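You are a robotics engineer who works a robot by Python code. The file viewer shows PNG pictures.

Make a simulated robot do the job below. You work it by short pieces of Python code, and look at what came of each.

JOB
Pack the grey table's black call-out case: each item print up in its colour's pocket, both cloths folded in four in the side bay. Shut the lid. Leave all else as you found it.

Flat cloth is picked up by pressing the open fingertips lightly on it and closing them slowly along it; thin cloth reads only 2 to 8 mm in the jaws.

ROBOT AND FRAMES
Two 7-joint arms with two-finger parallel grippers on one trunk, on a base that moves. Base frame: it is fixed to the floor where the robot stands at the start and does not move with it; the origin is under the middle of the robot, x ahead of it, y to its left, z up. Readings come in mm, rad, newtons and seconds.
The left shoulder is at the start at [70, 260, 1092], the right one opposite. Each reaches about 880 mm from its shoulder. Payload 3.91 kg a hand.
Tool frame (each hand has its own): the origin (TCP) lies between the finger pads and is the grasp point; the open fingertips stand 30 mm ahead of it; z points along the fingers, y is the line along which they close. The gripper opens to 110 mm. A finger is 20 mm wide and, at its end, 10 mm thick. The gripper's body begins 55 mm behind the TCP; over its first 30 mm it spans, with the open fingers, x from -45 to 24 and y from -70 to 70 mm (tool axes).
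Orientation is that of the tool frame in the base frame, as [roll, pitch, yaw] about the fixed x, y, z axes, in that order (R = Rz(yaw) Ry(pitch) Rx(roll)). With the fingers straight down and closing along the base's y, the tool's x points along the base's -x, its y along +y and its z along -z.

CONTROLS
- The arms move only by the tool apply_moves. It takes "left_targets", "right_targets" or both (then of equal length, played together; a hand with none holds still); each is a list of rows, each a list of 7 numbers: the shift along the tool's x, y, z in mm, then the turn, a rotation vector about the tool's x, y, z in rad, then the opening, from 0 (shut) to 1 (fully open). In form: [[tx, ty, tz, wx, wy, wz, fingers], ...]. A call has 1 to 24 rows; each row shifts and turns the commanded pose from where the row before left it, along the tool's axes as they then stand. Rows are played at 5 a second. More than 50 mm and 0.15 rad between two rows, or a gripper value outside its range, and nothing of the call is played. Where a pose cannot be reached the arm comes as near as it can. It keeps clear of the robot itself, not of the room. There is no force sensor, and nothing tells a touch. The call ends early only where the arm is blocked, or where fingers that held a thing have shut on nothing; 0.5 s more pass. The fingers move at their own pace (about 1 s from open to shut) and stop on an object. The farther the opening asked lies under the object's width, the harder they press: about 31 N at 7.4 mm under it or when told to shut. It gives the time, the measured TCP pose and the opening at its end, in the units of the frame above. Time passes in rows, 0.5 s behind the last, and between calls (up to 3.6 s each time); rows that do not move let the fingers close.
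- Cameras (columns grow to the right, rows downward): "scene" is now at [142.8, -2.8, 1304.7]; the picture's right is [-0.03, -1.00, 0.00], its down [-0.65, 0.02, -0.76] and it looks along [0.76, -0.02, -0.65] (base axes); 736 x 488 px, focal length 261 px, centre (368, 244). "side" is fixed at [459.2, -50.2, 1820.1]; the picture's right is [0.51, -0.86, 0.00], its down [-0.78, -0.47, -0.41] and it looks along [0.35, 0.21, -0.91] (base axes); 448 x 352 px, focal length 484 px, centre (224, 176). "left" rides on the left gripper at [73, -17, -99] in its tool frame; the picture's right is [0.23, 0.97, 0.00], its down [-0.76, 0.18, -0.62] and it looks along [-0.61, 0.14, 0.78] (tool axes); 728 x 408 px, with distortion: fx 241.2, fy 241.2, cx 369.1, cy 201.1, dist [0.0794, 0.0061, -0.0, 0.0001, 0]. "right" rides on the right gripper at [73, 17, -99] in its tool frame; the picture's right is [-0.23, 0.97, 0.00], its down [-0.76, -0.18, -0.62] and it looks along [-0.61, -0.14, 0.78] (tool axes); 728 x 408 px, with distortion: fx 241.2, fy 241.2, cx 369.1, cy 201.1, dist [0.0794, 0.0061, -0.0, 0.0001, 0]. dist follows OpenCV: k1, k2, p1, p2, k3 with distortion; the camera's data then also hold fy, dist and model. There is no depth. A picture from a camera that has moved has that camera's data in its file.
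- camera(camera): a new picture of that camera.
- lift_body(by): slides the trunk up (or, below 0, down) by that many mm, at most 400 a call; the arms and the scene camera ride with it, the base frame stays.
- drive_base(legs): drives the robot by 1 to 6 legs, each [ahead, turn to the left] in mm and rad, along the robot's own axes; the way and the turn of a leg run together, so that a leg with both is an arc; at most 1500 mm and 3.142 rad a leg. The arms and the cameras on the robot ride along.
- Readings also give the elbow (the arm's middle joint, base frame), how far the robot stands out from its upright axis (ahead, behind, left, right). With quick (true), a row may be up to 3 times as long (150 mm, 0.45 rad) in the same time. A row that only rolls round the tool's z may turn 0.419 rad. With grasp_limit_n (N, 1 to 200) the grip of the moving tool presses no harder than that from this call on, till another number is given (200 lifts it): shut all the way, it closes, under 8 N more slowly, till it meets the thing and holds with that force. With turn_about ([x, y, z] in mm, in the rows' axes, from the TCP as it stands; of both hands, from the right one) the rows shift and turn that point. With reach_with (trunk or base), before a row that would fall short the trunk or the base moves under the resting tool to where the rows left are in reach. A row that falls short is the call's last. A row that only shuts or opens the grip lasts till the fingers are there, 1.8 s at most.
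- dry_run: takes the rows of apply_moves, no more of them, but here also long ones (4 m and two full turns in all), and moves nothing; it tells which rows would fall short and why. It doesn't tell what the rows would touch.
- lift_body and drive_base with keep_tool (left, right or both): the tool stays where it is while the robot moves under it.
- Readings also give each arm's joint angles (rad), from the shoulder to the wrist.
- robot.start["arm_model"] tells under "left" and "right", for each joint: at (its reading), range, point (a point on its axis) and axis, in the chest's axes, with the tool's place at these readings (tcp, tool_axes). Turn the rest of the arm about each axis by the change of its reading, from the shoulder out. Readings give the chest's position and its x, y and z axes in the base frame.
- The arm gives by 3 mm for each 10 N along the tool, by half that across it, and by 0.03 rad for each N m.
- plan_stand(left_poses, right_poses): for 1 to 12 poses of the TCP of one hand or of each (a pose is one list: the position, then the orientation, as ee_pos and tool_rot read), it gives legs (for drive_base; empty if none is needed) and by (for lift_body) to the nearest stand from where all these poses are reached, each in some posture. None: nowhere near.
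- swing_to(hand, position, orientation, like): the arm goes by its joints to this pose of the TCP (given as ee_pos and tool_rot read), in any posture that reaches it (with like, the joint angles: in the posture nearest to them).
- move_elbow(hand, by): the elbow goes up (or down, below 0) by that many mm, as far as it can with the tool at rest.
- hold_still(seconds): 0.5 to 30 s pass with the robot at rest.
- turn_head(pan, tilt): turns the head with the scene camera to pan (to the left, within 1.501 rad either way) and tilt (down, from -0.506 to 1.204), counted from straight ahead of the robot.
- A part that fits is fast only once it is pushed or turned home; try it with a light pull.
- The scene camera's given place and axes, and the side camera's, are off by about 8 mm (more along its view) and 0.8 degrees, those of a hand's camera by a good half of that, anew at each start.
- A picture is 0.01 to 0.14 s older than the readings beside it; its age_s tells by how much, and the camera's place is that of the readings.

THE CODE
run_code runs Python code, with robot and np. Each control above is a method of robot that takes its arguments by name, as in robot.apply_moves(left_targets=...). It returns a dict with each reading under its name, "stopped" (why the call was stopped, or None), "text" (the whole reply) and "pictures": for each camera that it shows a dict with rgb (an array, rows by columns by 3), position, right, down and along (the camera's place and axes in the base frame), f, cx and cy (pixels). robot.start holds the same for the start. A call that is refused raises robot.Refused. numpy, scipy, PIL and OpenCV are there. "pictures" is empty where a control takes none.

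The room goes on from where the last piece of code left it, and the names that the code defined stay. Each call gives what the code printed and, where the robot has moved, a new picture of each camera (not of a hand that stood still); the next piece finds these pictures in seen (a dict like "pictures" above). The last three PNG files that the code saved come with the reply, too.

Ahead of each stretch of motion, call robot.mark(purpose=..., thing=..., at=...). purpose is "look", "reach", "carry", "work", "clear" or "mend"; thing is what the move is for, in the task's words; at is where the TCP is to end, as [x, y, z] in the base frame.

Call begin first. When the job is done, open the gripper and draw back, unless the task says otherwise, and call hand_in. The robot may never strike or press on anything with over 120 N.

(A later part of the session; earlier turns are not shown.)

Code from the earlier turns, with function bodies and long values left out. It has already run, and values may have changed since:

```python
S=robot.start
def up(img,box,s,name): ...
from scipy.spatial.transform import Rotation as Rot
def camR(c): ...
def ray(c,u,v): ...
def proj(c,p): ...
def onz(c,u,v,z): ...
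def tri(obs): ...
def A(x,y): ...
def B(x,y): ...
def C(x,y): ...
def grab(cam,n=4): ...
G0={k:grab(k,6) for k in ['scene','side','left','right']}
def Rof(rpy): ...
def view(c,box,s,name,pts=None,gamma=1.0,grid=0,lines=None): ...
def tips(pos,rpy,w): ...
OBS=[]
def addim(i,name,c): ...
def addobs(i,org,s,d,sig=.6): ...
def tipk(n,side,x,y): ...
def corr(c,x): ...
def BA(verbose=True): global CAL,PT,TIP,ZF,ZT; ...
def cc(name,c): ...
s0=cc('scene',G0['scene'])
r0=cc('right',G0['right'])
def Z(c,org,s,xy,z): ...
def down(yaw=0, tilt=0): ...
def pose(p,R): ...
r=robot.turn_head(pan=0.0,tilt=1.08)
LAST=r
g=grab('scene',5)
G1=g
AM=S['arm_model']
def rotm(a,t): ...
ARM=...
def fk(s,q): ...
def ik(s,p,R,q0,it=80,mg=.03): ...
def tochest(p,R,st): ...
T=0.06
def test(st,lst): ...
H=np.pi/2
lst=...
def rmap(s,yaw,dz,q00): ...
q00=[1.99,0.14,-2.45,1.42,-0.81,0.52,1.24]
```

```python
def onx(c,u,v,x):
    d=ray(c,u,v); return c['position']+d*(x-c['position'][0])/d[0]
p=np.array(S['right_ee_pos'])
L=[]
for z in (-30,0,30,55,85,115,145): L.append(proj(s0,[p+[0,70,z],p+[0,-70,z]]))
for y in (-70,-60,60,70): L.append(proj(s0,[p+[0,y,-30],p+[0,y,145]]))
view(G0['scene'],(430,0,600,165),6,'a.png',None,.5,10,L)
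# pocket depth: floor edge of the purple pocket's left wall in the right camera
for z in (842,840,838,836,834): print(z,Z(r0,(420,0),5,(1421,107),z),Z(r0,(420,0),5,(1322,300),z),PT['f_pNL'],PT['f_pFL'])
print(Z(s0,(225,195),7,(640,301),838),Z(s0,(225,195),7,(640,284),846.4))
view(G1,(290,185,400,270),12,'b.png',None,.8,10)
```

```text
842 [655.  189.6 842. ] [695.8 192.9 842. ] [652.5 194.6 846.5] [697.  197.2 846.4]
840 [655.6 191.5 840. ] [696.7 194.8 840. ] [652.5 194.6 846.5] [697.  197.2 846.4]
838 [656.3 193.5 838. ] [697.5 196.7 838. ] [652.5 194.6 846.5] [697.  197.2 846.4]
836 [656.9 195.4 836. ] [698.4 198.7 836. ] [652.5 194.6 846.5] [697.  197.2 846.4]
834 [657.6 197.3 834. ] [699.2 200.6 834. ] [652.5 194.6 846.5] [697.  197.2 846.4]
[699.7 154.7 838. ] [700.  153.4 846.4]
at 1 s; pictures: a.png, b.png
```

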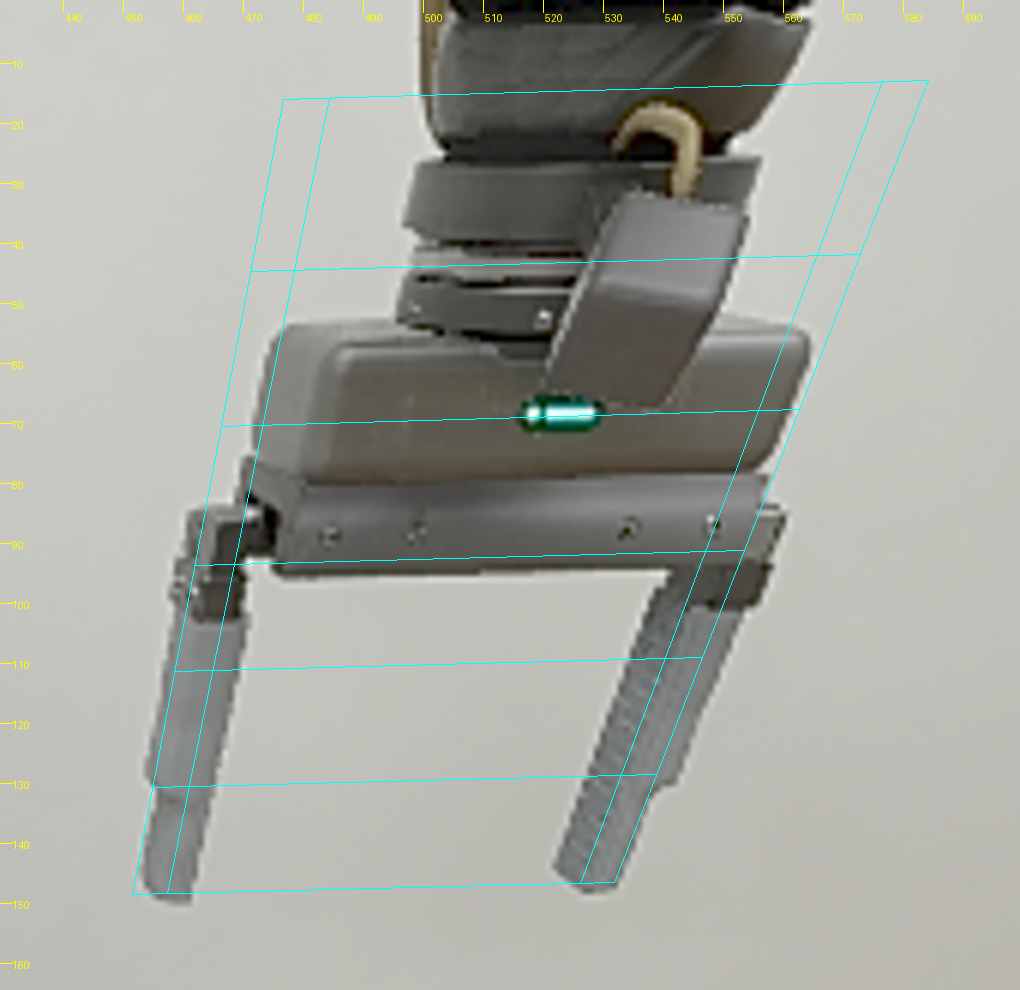

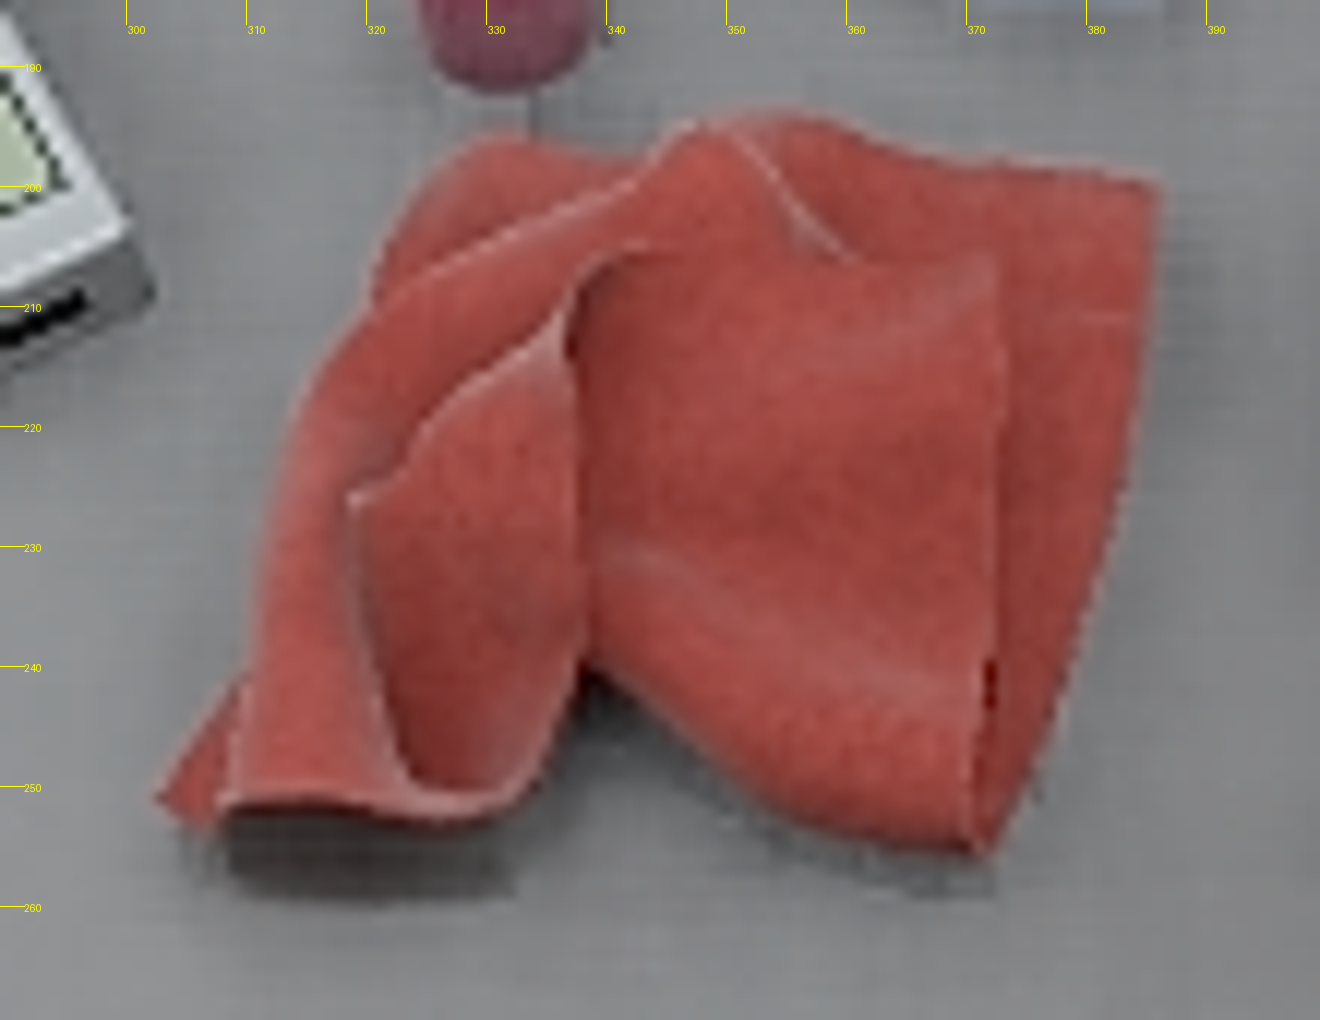

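```python
from scipy.spatial.transform import Slerp
from scipy.ndimage import uniform_filter1d
def cur(s): return np.array(LAST[s+'_ee_pos'],float),Rof(LAST[s+'_tool_rot'])
GRIP={'left':1.0,'right':1.0}
def K(p,R=None,w=None,v=42,om=.135): return dict(p=None if p is None else np.array(p,float),R=R,w=w,v=v,om=om)
def dense(s,keys,smooth=1.6,start=None):
    p,R=cur(s) if start is None else start[:2]; g=GRIP[s] if start is None or len(start)<3 else start[2]
    ts=[0.];ps=[p];Rs=[R];gs=[g]
    for k in keys:
        p2=p if k['p'] is None else k['p']; R2=R if k['R'] is None else k['R']; g2=g if k['w'] is None else k['w']/110
        dt=max(np.linalg.norm(p2-p)/k['v'],Rot.from_matrix(R.T@R2).magnitude()/k['om'],k.get('t',0),1e-3)
        ts.append(ts[-1]+dt);ps.append(p2);Rs.append(R2);gs.append(g2);p,R,g=p2,R2,g2
    n=20; Tt=ts[-1]; m=max(1,int(smooth*n))
    t=np.clip(np.arange(-m,int(Tt*n)+m+2)/n,0,Tt)
    X=np.stack([np.interp(t,ts,np.array(ps)[:,i]) for i in range(3)]+[np.interp(t,ts,gs)],1)
    Q=Slerp(ts,Rot.from_matrix(Rs))(t).as_quat()
    for i in range(1,len(Q)):
        if Q[i]@Q[i-1]<0: Q[i]*=-1
    Y=uniform_filter1d(np.hstack([X,Q]),m,axis=0,mode='nearest')
    Y=Y[m//2:len(Y)-m//2]
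    Y[-1]=np.hstack([X[-1],Q[-1]]); Y[0]=np.hstack([X[0],Q[0]])
    return Y,(len(Y)-1)/n
def rows_of(Y,N):
    idx=np.linspace(0,len(Y)-1,N+1); Ys=np.stack([np.interp(idx,np.arange(len(Y)),Y[:,i]) for i in range(8)],1)
    Rs=Rot.from_quat(Ys[:,4:]).as_matrix(); rows=[]
    for i in range(1,N+1):
        rows.append([float(x) for x in np.concatenate([Rs[i-1].T@(Ys[i,:3]-Ys[i-1,:3]),Rot.from_matrix(Rs[i-1].T@Rs[i]).as_rotvec(),[np.clip(Ys[i,3],0,1)]])])
    return rows
def plan(left=None,right=None,smooth=1.6):
    D={s:dense(s,k,smooth) for s,k in (('left',left),('right',right)) if k}
    N=max(1,int(np.ceil(max(d[1] for d in D.values())-.05)))
    return {s:rows_of(d[0],N) for s,d in D.items()}
def yawtilt(R):
    M=R@np.diag([-1.,1,-1]); return np.round(Rot.from_matrix(M).as_euler('xyz'),3).tolist()
def report(r,sides=('left','right')):
    for s in sides:
        print(s,np.array(r[s+'_ee_pos']),'rpy0',yawtilt(Rof(r[s+'_tool_rot'])),'w',r[s+'_gripper_width'],'q',np.round(r[s+'_joint angles'],2).tolist())
    print('t',r['clock'],'stopped',r['stopped'],'chest',r['chest position'])
def play(RW,**kw):
    global LAST
    N=len(next(iter(RW.values()))); nch=int(np.ceil(N/24)); cuts=np.linspace(0,N,nch+1).round().astype(int)
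    for a,b in zip(cuts[:-1],cuts[1:]):
        r=robot.apply_moves(**{s+'_targets':v[a:b] for s,v in RW.items()},**kw); LAST=r
        for s,v in RW.items(): GRIP[s]=v[b-1][6]
        if r['stopped']: print('STOPPED',r['text']); break
    report(r,RW.keys()); return r
def go(left=None,right=None,smooth=1.6,**kw): return play(plan(left,right,smooth),**kw)
def dry(left=None,right=None,smooth=1.6):
    D={s:dense(s,k,smooth) for s,k in (('left',left),('right',right)) if k}
    N=min(24,int(np.ceil(max(d[1] for d in D.values()))))
    r=robot.dry_run(**{s+'_targets':rows_of(d[0],N) for s,d in D.items()}); print('dry',N,r['text'][:700]); return r
def mark(p,t,at): robot.mark(purpose=p,thing=t,at=[round(float(x),1) for x in at])
def grip(s,w,n=1,**kw):
    ss=[s] if isinstance(s,str) else s
    return play({a:[[0,0,0,0,0,0,w/110]]*n for a in ss},**kw)
yawY=H-0.07
Lk=[K([504,108,960],down(-.7),56),K([504,108,905])]
Rk=[K([335,-86,955],down(yawY),60),K([335,-86,900])]
dry(Lk+[K([504,108,850])],Rk+[K([335,-86,845])])
print(len(plan(Lk,Rk)['left']))
```

```text
dry 16 every row is in reach
14
at 1 s; pictures: scene, side
```

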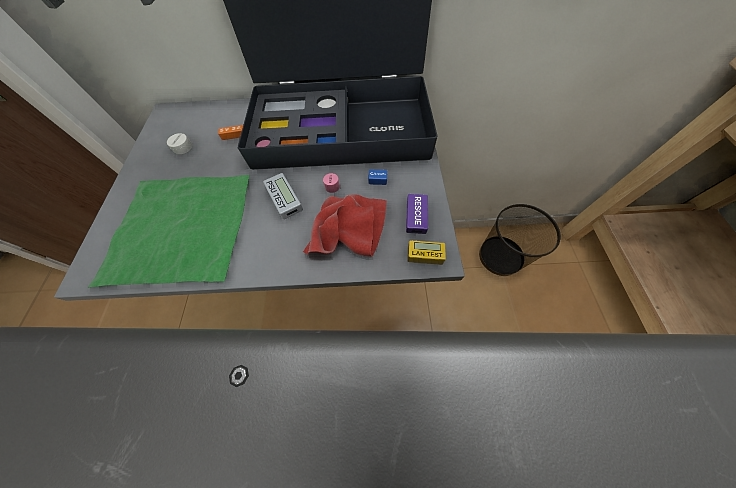

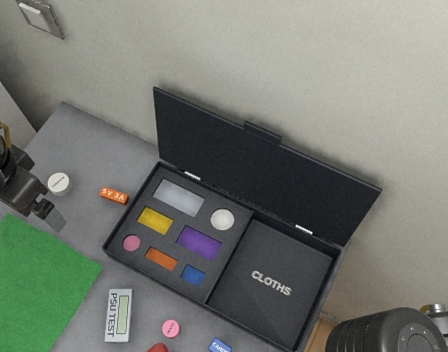

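```python
mark("reach","yellow LAN tester (right hand) and pink tin (left hand)",[335,-86,900])
r=go(Lk,Rk)
GL=grab('left');GR=grab('right')
addim('left1','left',GL);addim('right1','right',GR)
view(GL,(0,0,728,408),2,'a.png',proj(cc('left',GL),np.array(list(PT.values()))),.8,20)
view(GR,(0,0,728,408),2,'b.png',proj(cc('right',GR),np.array(list(PT.values()))),.8,20)
```

```text
left [504.1 108.1 905. ] rpy0 [0.0, 0.002, -0.702] w 55.1 q [2.13, 0.18, -2.17, 1.83, -0.96, 0.41, 2.48]
right [334.9 -86.  899.5] rpy0 [-0.002, 0.002, 1.505] w 61.0 q [2.18, 0.11, -1.99, 2.4, -0.91, 0.19, 2.28]
t 4.9 stopped None chest [0.1, -0.0, 1091.8]
at 5 s; pictures: scene, right, left, side, a.png, b.png
```

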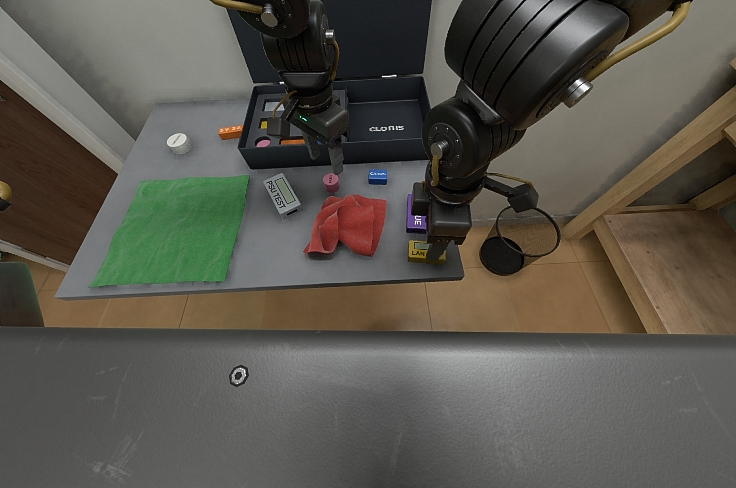

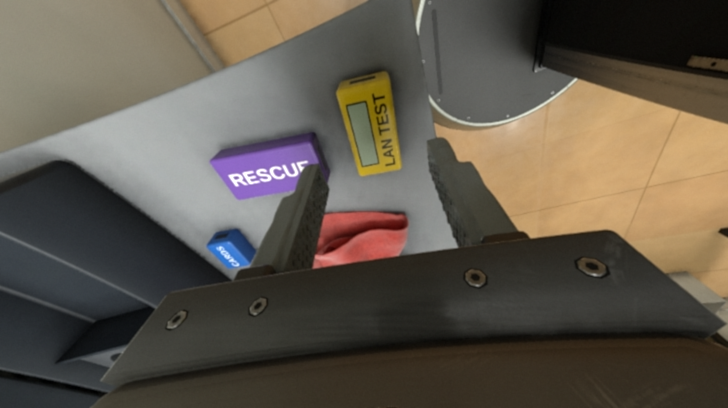

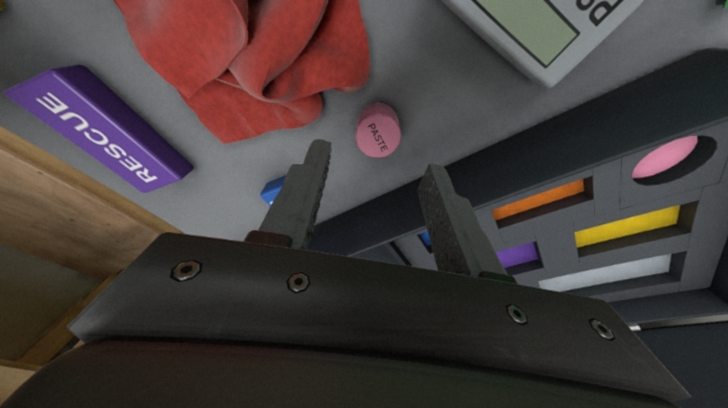

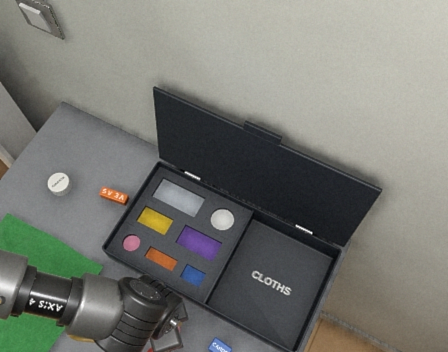

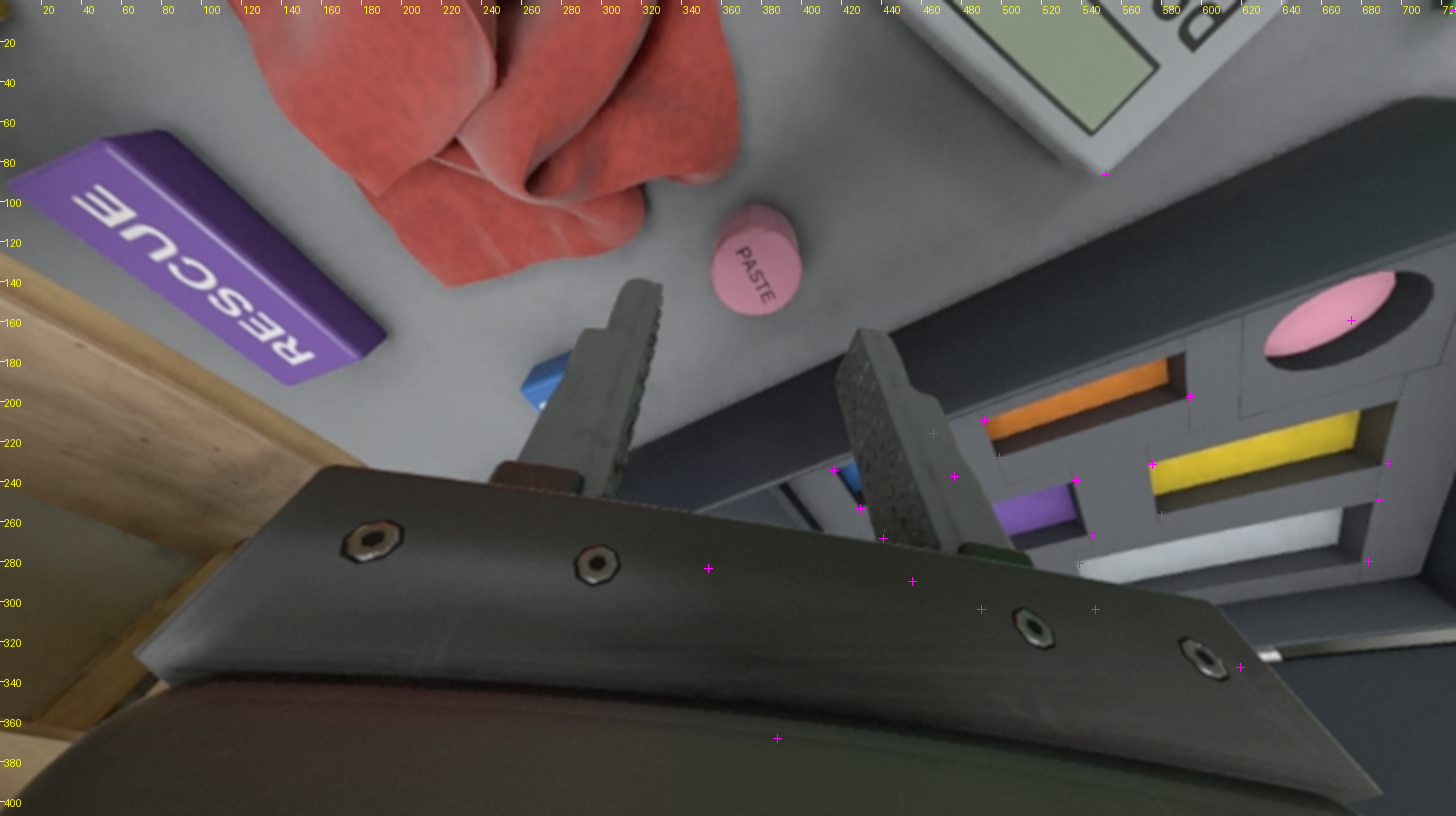

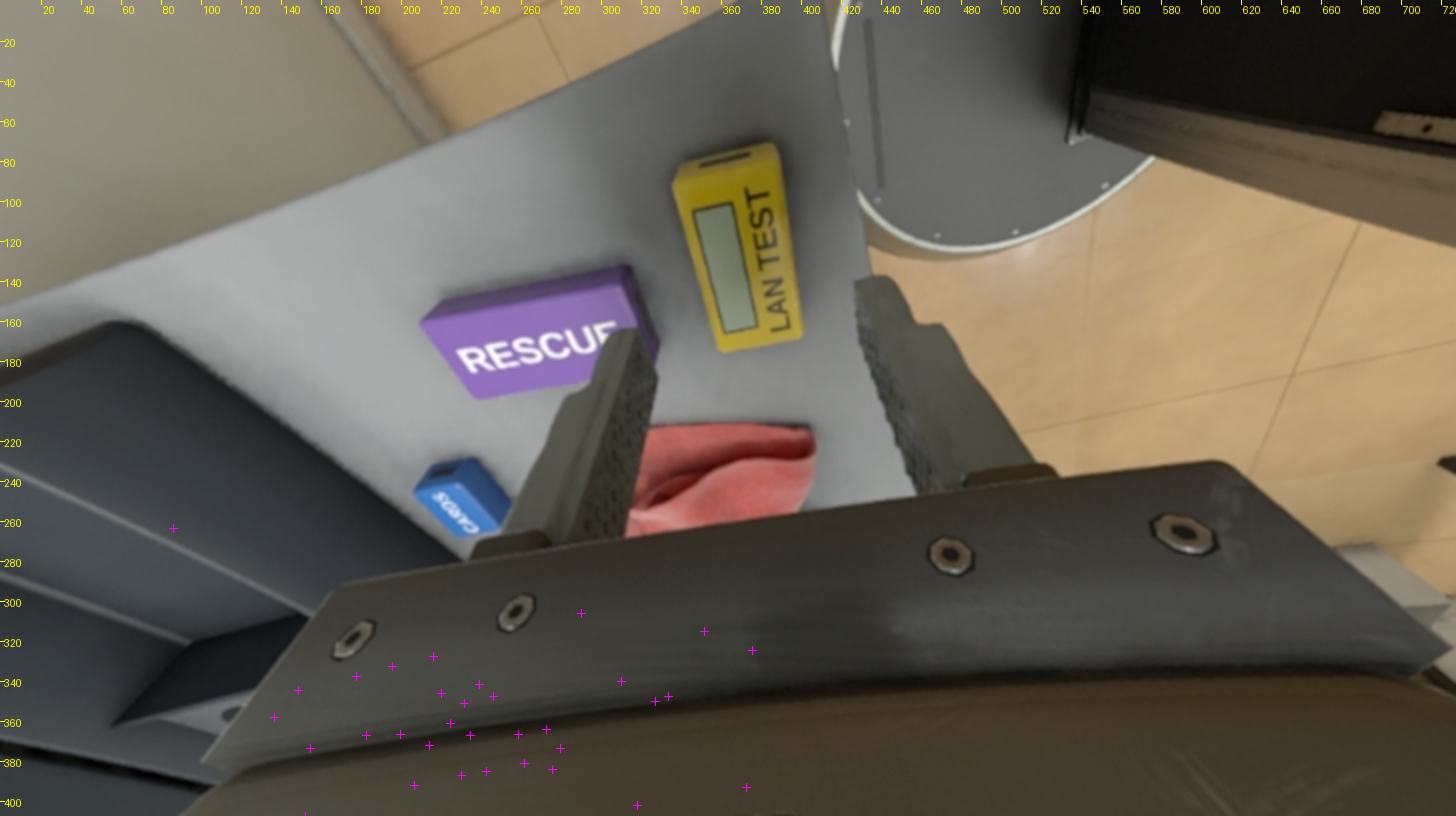

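```python
view(GL,(460,0,728,300),5,'a.png',None,.7,10)
view(GR,(195,60,445,280),5,'b.png',None,.8,10)
view(GL,(0,50,450,210),3,'c.png',None,.8,10)
r1=cc('right',GR)
for z in (200,250,300): print(z,[onz(r1,u/2,v/2,z) for u,v in [(1068,142),(832,50),(965,254),(1155,160)]])
print('far thing',onz(r1,686,272,0),onz(r1,727,230,0),onz(r1,727,125,0))
for x in (0,30,60,90): print(x,onx(r1,545,45,x),onx(r1,727,74,x))
```

```text
200 [array([-81.8, 132.8, 200. ]), array([217.5, -74.5, 200. ]), array([ 50.5, 257.4, 200. ]), array([-196.5,  197.1,  200. ])]
250 [array([-56.8, 114.6, 250. ]), array([223.7, -79.7, 250. ]), array([ 67.2, 231.4, 250. ]), array([-164.4,  174.9,  250. ])]
300 [array([-31.8,  96.4, 300. ]), array([229.9, -84.8, 300. ]), array([ 83.9, 205.5, 300. ]), array([-132.2,  152.8,  300. ])]
far thing [-1087.9  1649.3     0. ] [-1108.1  1289.6     0. ] [-839.5  637.2    0. ]
0 [  0.   20.9 389.4] [  0.   16.9 700.2]
30 [ 30.    4.1 447. ] [ 30.    0.4 728.4]
60 [ 60.  -12.7 504.5] [ 60.  -16.  756.5]
90 [ 90.  -29.6 562.1] [ 90.  -32.5 784.7]
at 5 s; pictures: a.png, b.png, c.png
```

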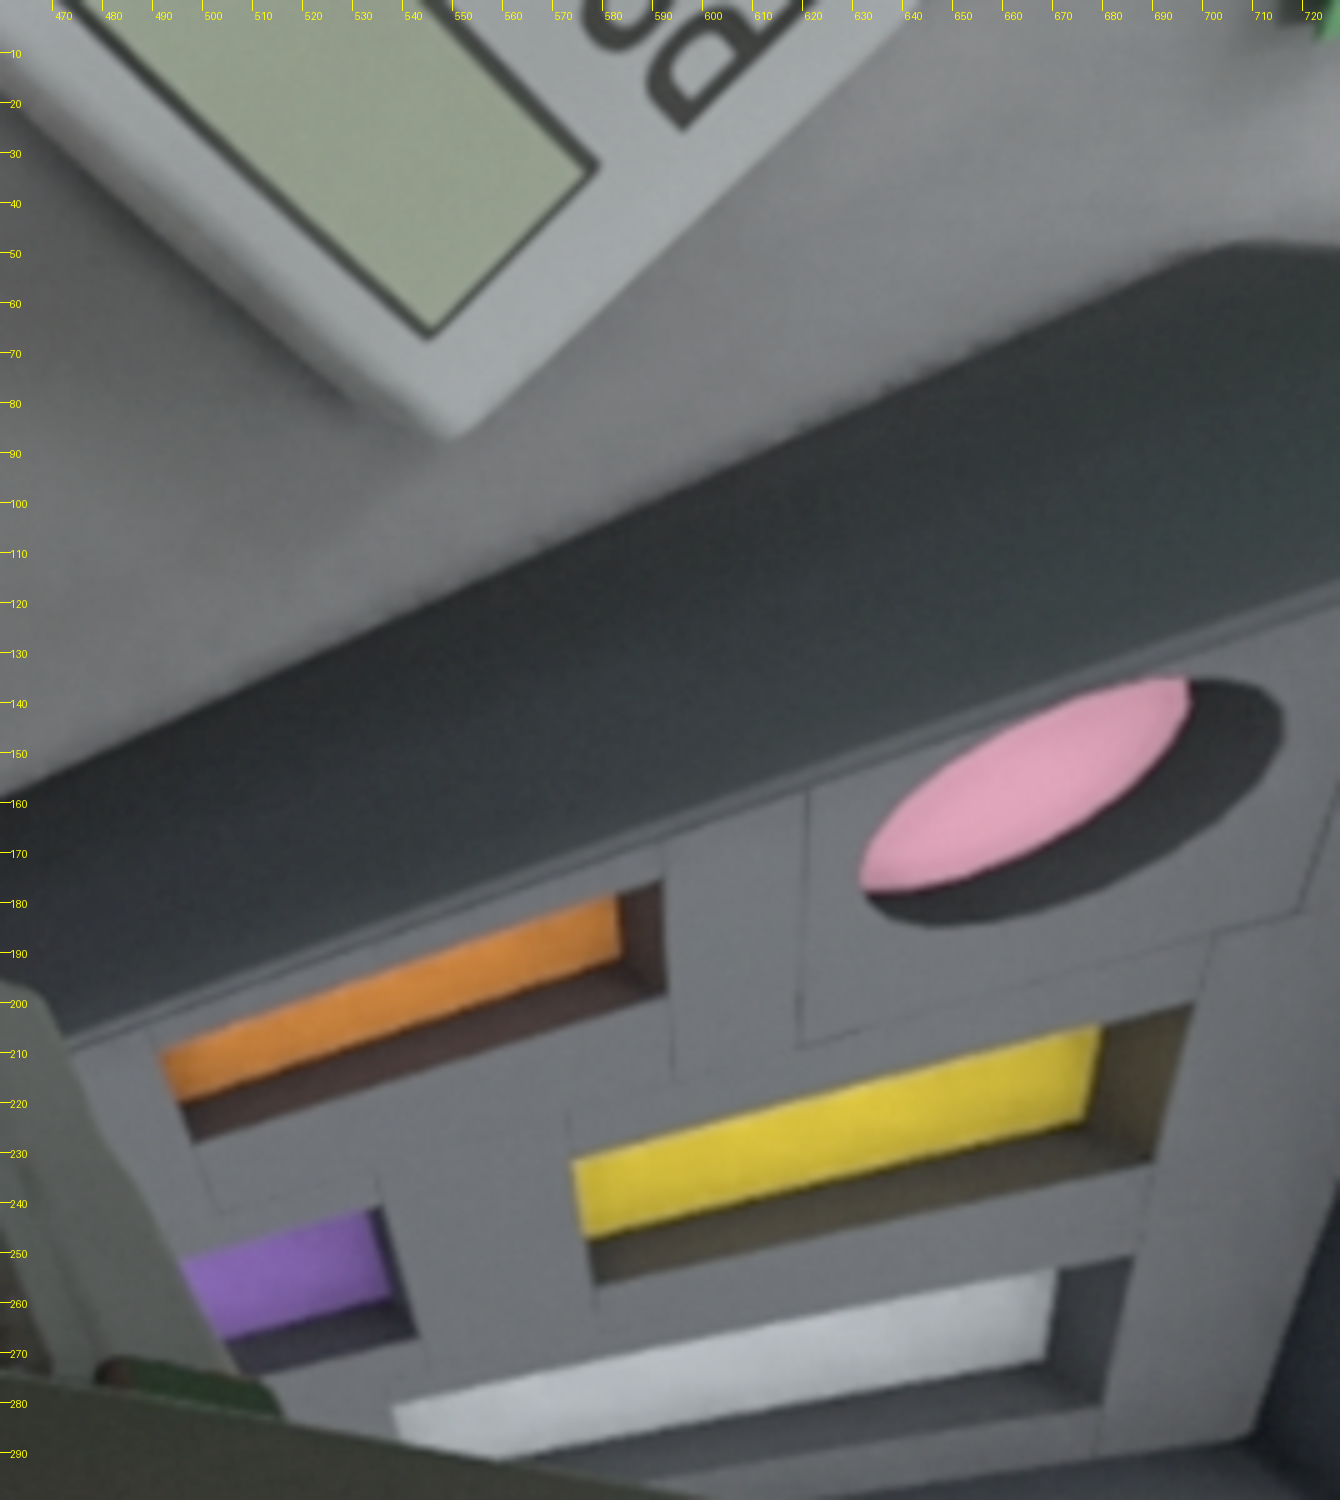

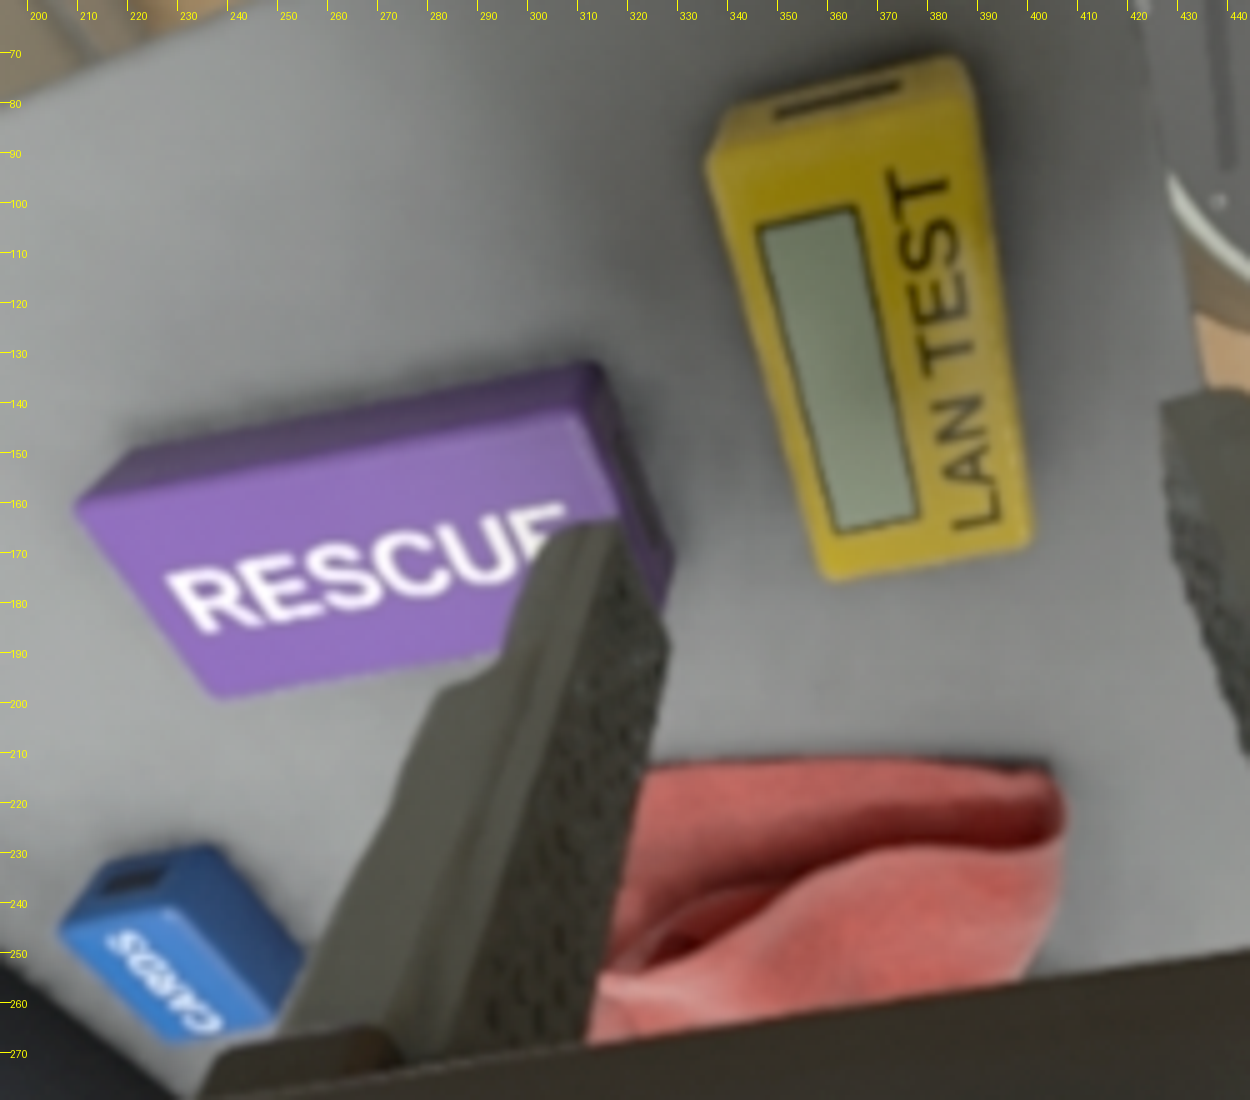

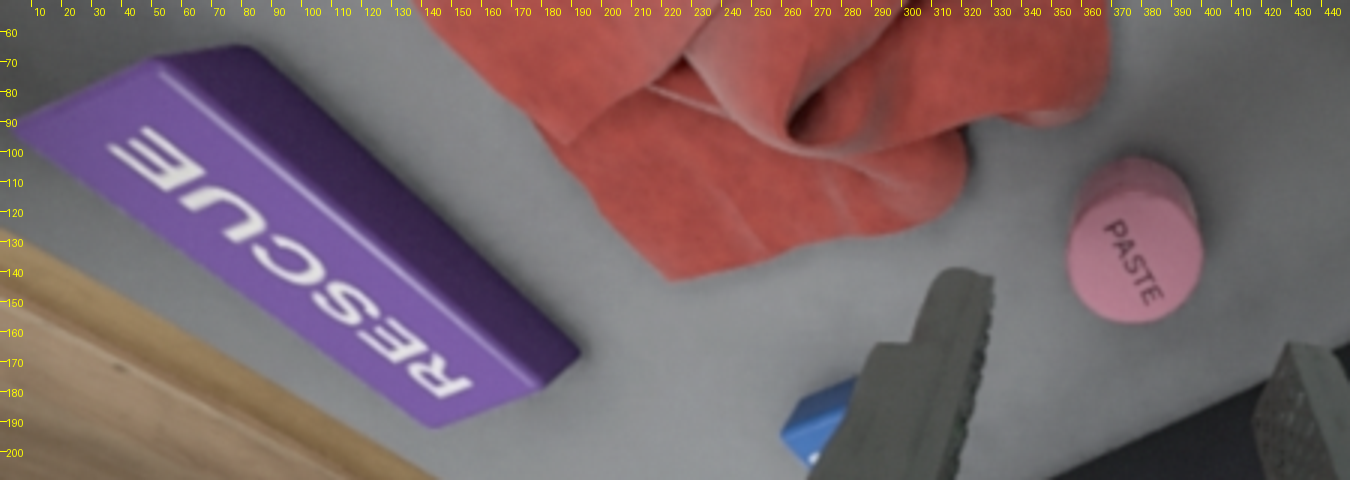

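```python
addobs('left1',(460,0),5,dict(f_oNR=(157,1052),f_oNL=(663,876),f_oFL=(668,994),f_oFR=(193,1145),f_yNR=(571,1162),f_yNL=(1196,1001),f_yFL=(1154,1163),f_yFR=(594,1287),f_pNL=(381,1204),f_pFL=(419,1337),f_gNR=(392,1406),f_gNL=(1136,1254),f_gFL=(1101,1405),lcdA=(428,342),lcdB=(602,165)),.5)
addobs('left0',(170,0),4,dict(lcdA=(464,111),lcdB=(511,88)))
addobs('side0',(90,145),5,dict(lcdA=(195,751),lcdB=(147,751)))
addobs('scene0',(245,275),6,dict(lcdA=(197,118),lcdB=(143,145),Rt=(1019,234),Rb=(984,233),ylFL=(997,547),ylFR=(1168,555),ylNR=(1173,608),ylNL=(1000,597),redD=(815,256),redA=(732,298)))
addobs('right1',(195,60),5,dict(Rt=(166,577),Rb=(205,634),ylFR=(754,228),ylNR=(855,203),ylNL=(922,518),ylFL=(836,537)),.5)
addobs('left1',(0,50),3,dict(Rt=(444,399),Rb=(473,376),pinktop=(1135,258),redD=(670,283),redA=(568,146)))
sdv=BA()
for n in ['pinktop','Rt','Rb','ylFL','ylFR','ylNR','ylNL','lcdA','lcdB','redA','redD','f_k','f_w','cloths']: print(n,PT[n],sdv[n])
l1=cc('left',GL); r1=cc('right',GR)
def vertdepth(c,org,s,top,bot,ztop):
    p=Z(c,org,s,top,ztop); zs=np.arange(ztop-40,ztop,.1); e=[np.linalg.norm(Z(c,org,s,bot,z)[:2]-p[:2]) for z in zs]; return round(ztop-zs[np.argmin(e)],1),round(min(e),1)
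print('pocket depth',[vertdepth(l1,(460,0),5,a,b,ZF) for a,b in [((668,994),(623,956)),((1154,1163),(1085,1118)),((419,1337),(392,1296)),((1101,1405),(1045,1357))]])
zy=PT['ylFL'][2]-.5
q=np.array([Z(r1,(195,60),5,p,zy) for p in [(703,158),(978,95),(1036,546),(822,585)]]);print('yellow top',q,q.mean(0))
print('purple h',vertdepth(l1,(0,50),3,(543,388),(583,352),PT['Rt'][2]))
print('pink rim',[Z(l1,(0,50),3,p,PT['pinktop'][2]) for p in [(1067,257),(1203,255),(1133,324),(1137,190)]])
print('pinkpocket',[Z(l1,(460,0),5,p,ZF) for p in [(860,880),(1285,725),(945,927),(1200,678)]])
```

```text
scene0 rms 0.32 [('t_BL', [-1.9, 0.0])]
side0 rms 0.28 [('t_BL', [-1.4, -0.6])]
left0 rms 0.43 [('Lnp', [-1.5, -1.2]), ('Lfp', [-1.6, -0.4])]
right0 rms 0.65 [('Rnm', [-2.5, -0.3]), ('Rfm', [-1.3, 1.4])]
left1 rms 0.4 [('Rb', [0.1, 2.4])]
right1 rms 0.24 []
scene [-5.5  6.6  6.5] [0.45, 2.09, -0.0] +- [1.9 2.2 1.4] [0.18, 0.18, 0.09]
side [ 2.2  3.1 -6.2] [-0.42, 0.55, 0.27] +- [4.4 5.2 3.2] [0.29, 0.26, 0.15]
left [-3.8  0.1  3.5] [0.21, 0.24, 0.46] +- [0.6 1.2 1.6] [0.14, 0.11, 0.09]
right [-3.7 -1.   3.8] [0.27, -0.16, 0.22] +- [0.6 1.3 1.7] [0.21, 0.14, 0.13]
ZF 845.9940861753405 ZT 808.6553368063397 tip [ 1.2 -1.4] [2.  2.9 0.4 1.8]
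pinktop [505.8 108.5 828.9] [1.2 0.6 3. ]
Rt [459.9 -84.1 824.7] [0.7 0.6 2. ]
Rb [460.  -72.7 824.9] [0.8 0.7 2. ]
ylFL [351.4 -62.5 827.9] [0.7 1.  2.7]
ylFR [ 346.9 -111.5  830.5] [0.7 0.8 3.1]
ylNR [ 333.4 -110.1  828.3] [0.6 0.8 3. ]
ylNL [337.3 -61.6 827.3] [0.6 1.  2.6]
lcdA [516.1 218.3 825.5] [0.9 0.6 2.3]
lcdB [505.8 234.3 826. ] [0.9 0.7 2.3]
redA [428.4  15.1 839. ] [0.7 1.1 2.3]
redD [462.6 -13.7 810.4] [0.8 1.3 2.5]
f_k [605.9 273.7 846. ] [1.2 0.9 2. ]
f_w [749.  137.2 846. ] [1.5 0.9 2. ]
cloths [692.5 -17.5 810. ] [1.6 1.1 3.1]
pocket depth [(np.float64(9.7), np.float64(0.2)), (np.float64(10.1), np.float64(0.1)), (np.float64(9.7), np.float64(0.3)), (np.float64(10.2), np.float64(0.4))]
yellow top [[ 350.8 -120.6  827.4]
 [ 315.  -117.5  827.4]
 [ 321.1  -51.3  827.4]
 [ 356.6  -54.2  827.4]] [335.9 -85.9 827.4]
purple h (np.float64(19.5), np.float64(0.2))
pink rim [array([497.7,  93.6, 828.9]), array([512.6, 124. , 828.9]), array([521.9, 100.2, 828.9]), array([490.9, 116.2, 828.9])]
pinkpocket [array([608.7, 255. , 846. ]), array([602.9, 291.5, 846. ]), array([622.9, 265. , 846. ]), array([590.9, 282.5, 846. ])]
at 5 s; pictures: none, as the robot has not moved
```

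```python
mark("reach","yellow LAN tester (right hand) and pink tin (left hand)",[335.9,-85.9,847])
go([K([505.8,108.5,880],down(-.7)),K([505.8,108.5,847.5],v=22)],[K([335.9,-85.9,880],down(1.48)),K([335.9,-85.9,847],v=22)],smooth=1.2)
GL=grab('left');GR=grab('right')
addim('left2','left',GL);addim('right2','right',GR)
view(GL,(250,60,500,260),5,'a.png',None,.8,10)
view(GR,(200,40,500,280),5,'b.png',None,.8,10)
```

```text
left [505.9 108.4 847.5] rpy0 [0.0, 0.002, -0.702] w 55.1 q [1.98, 0.18, -2.16, 1.81, -0.99, 0.28, 2.45]
right [335.8 -85.9 847.5] rpy0 [-0.002, -0.007, 1.475] w 61.0 q [2.05, 0.07, -2.06, 2.38, -0.92, 0.03, 2.3]
t 6.4 stopped None chest [0.1, 0.1, 1091.8]
at 6 s; pictures: scene, right, left, side, a.png, b.png
```

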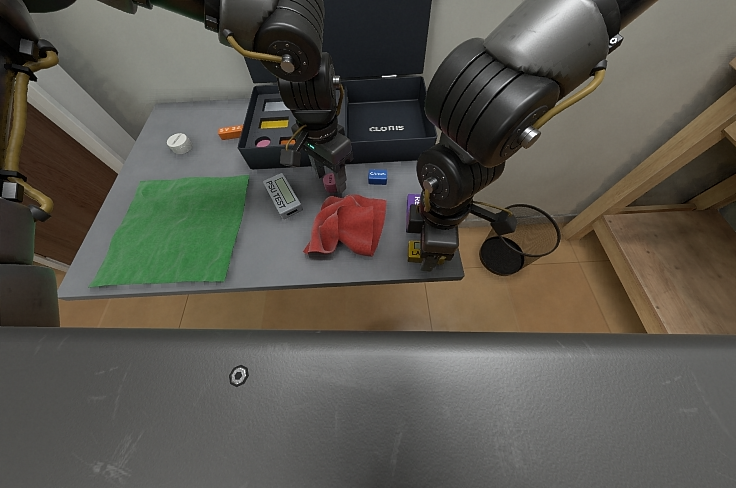

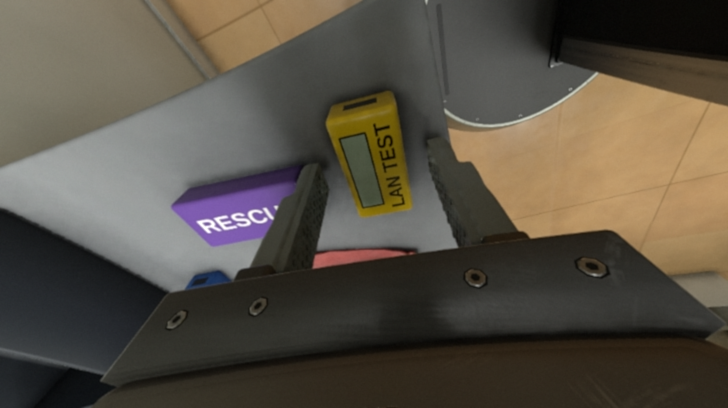

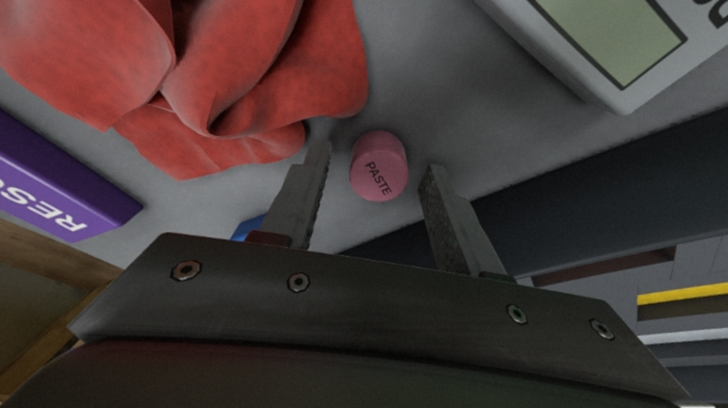

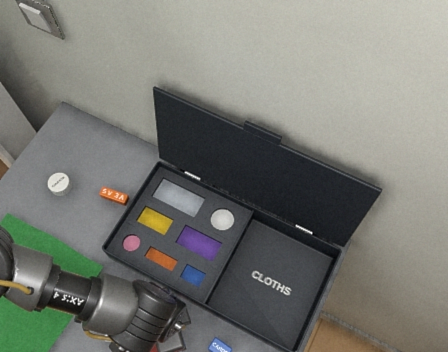

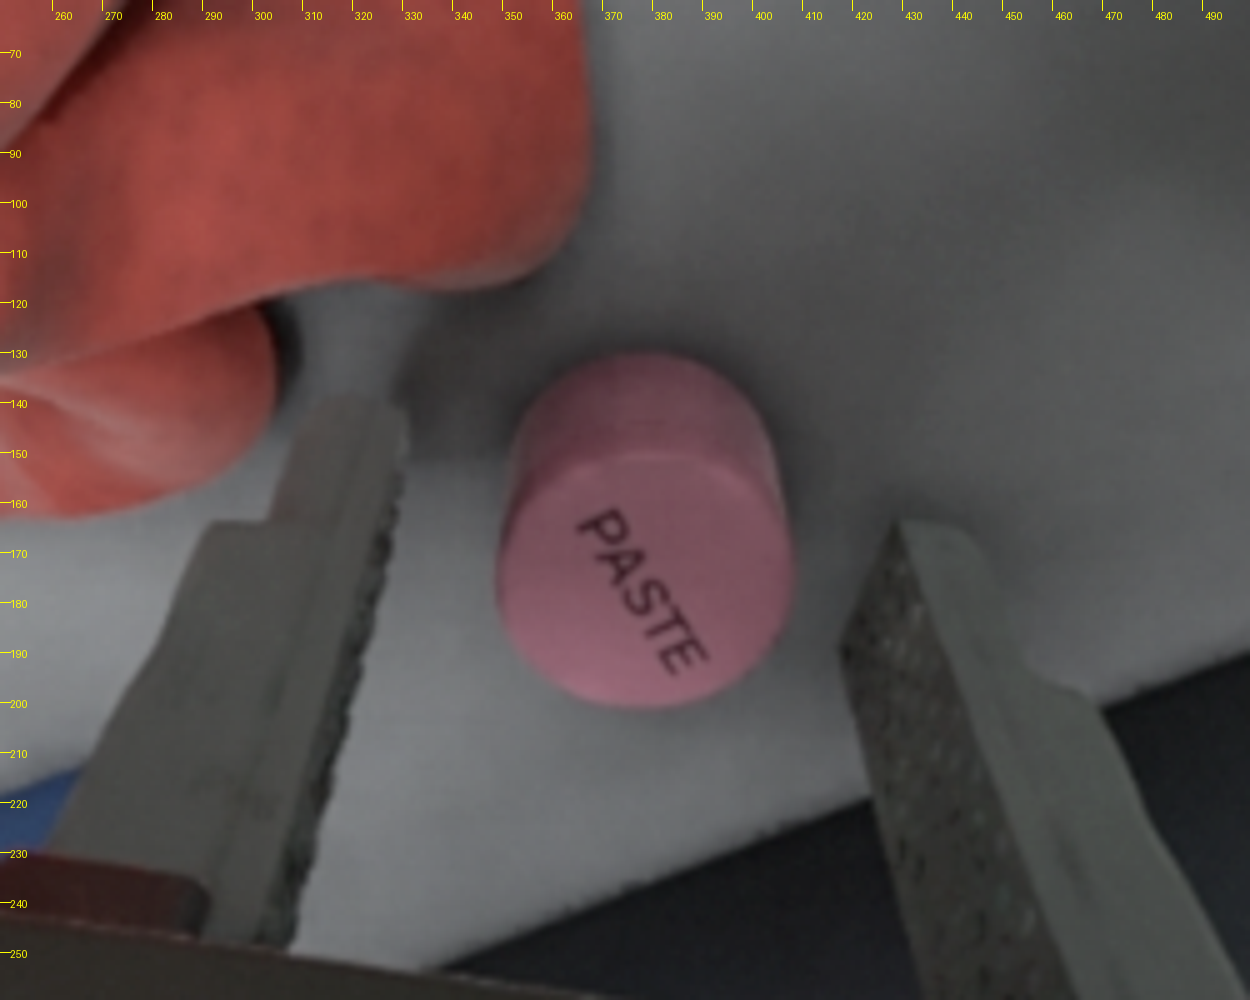

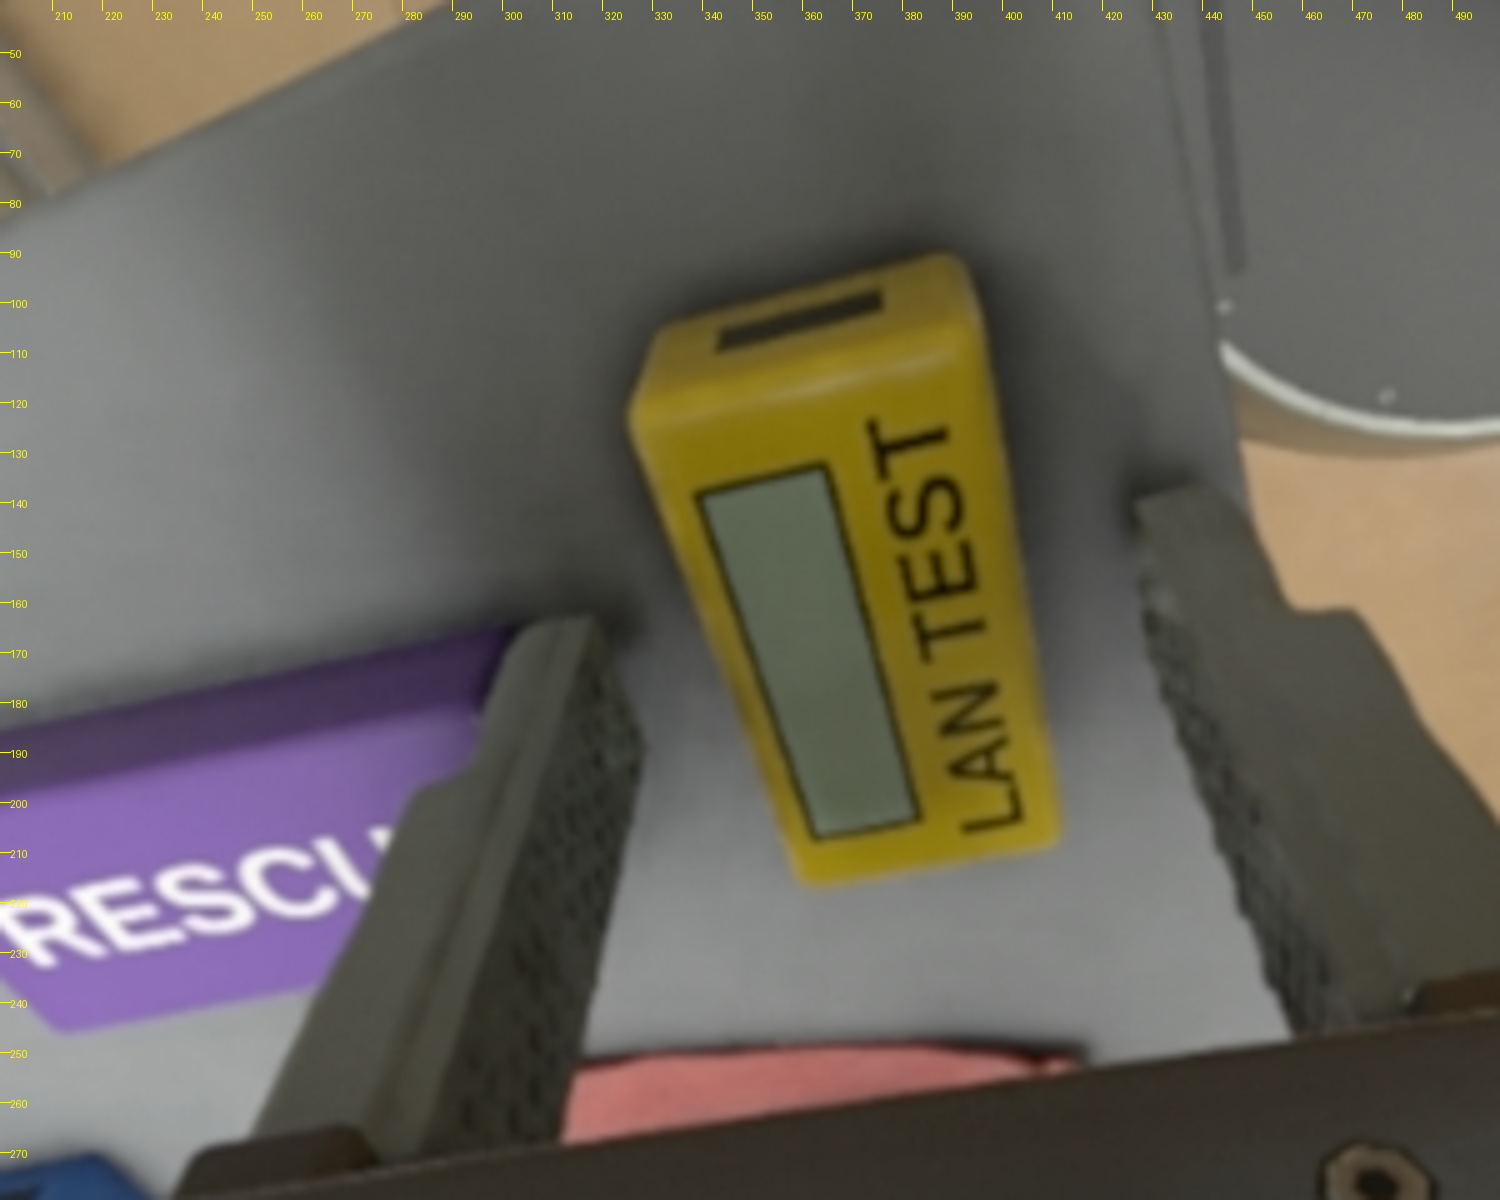

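```python
addobs('right2',(200,40),5,dict(ylFR=(693,493),ylNR=(827,461),ylNL=(922,820),ylFL=(815,842),Rb=(45,968)),.5)
addobs('left2',(250,60),5,dict(pinktop=(645,581)))
OBS[:]=[o for o in OBS if not (o[0]=='left1' and o[1]=='Rb')]
sdv=BA()
for n in ['pinktop','Rt','Rb','ylFL','ylFR','ylNR','ylNL','f_k']: print(n,PT[n],sdv[n])
l2=cc('left',GL); r2=cc('right',GR)
zy=np.mean([PT[n][2] for n in ['ylFL','ylFR','ylNR','ylNL']])-.3
q=np.array([Z(r2,(200,40),5,p,zy) for p in [(622,418),(982,333),(1066,843),(802,892)]]);print('yellow top',q,q.mean(0))
print('h',vertdepth(r2,(200,40),5,(800,378),(800,290),zy))
zp=PT['pinktop'][2]
q=np.array([Z(l2,(250,60),5,p,zp) for p in [(497,575),(795,575),(645,452),(645,709)]]);print(q,q.mean(0))
print('h',vertdepth(l2,(250,60),5,(648,452),(648,351),zp))
```

```text
scene0 rms 0.32 [('t_BL', [-1.9, 0.0])]
side0 rms 0.27 [('t_BL', [-1.4, -0.7])]
left0 rms 0.4 [('Lnp', [-1.5, -1.0]), ('Lfp', [-1.5, -0.3])]
right0 rms 0.52 [('Rnm', [-1.8, -0.1]), ('Rfm', [-0.7, 1.4])]
left1 rms 0.11 []
right1 rms 0.22 []
left2 rms 0.09 []
right2 rms 0.16 []
scene [-6.   7.   6.4] [0.41, 2.06, -0.04] +- [1.8 2.2 1.4] [0.18, 0.17, 0.08]
side [ 1.8  3.7 -6.2] [-0.43, 0.54, 0.23] +- [4.4 5.3 3.1] [0.29, 0.25, 0.15]
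left [-3.9 -0.1  2.9] [0.24, 0.26, 0.41] +- [0.6 1.2 1.6] [0.14, 0.11, 0.08]
right [-3.9 -0.8  2.9] [0.21, -0.15, 0.19] +- [0.6 1.3 1.6] [0.18, 0.13, 0.12]
ZF 846.7071076602971 ZT 809.3466769304828 tip [ 1.4 -1.3] [2.  2.9 0.4 1.8]
pinktop [505.5 108.7 828.8] [1.1 0.6 2.5]
Rt [459.8 -84.7 825. ] [0.7 0.6 1.9]
Rb [462.5 -72.  823. ] [1.4 0.9 2.3]
ylFL [351.8 -62.1 826.4] [0.6 1.  2.2]
ylFR [ 347.5 -111.4  827.6] [0.6 0.7 2.5]
ylNR [ 333.5 -110.1  827. ] [0.5 0.7 2.5]
ylNL [337.7 -61.3 826.4] [0.5 0.9 2.2]
f_k [605.4 273.6 846.7] [1.2 0.9 2. ]
yellow top [[ 351.3 -120.4  826.6]
 [ 315.6 -117.   826.6]
 [ 321.2  -51.9  826.6]
 [ 356.3  -54.5  826.6]] [336.1 -85.9 826.6]
h (np.float64(26.8), np.float64(0.8))
[[497.2  94.3 828.8]
 [512.4 124.1 828.8]
 [491.1 115.7 828.8]
 [522.2 100.8 828.8]] [505.7 108.7 828.8]
h (np.float64(26.3), np.float64(0.7))
at 6 s; pictures: none, as the robot has not moved
```

```python
r=play({'left':[[0,0,2,0,0,0,48/110],[0,0,0,0,0,0,20/110]],'right':[[0,0,2,0,0,0,50/110],[0,0,0,0,0,0,20/110]]},grasp_limit_n=12)
print(r['text'][:400])
```

```text
left [505.8 108.7 845.4] rpy0 [-0.0, 0.002, -0.697] w 33.1 q [1.97, 0.18, -2.16, 1.8, -0.99, 0.28, 2.46]
right [336.  -85.9 845.5] rpy0 [0.0, -0.007, 1.473] w 35.5 q [2.04, 0.07, -2.06, 2.38, -0.92, 0.02, 2.3]
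t 8.2 stopped None chest [0.2, -0.0, 1091.8]
clock: 8.2
left_ee_pos: [505.8, 108.7, 845.4]
left_tool_rot: [3.142, -0.002, 2.445]
left_gripper_width: 33.1
left_joint angles: [1.974, 0.183, -2.157, 1.805, -0.993, 0.278, 2.457]
left_elbow: [423.0, 304.0, 1224.0]
right_ee_pos: [336.0, -85.9, 845.5]
right_tool_rot: [-3.142, 0.007, -1.669]
right_gripper_width: 35.5
right_joint angles: [2.042, 0.072, -2.063, 2.379, -0.925, 0.024, 2.295]
right_elbow
at 8 s; pictures: scene, right, left, side
```

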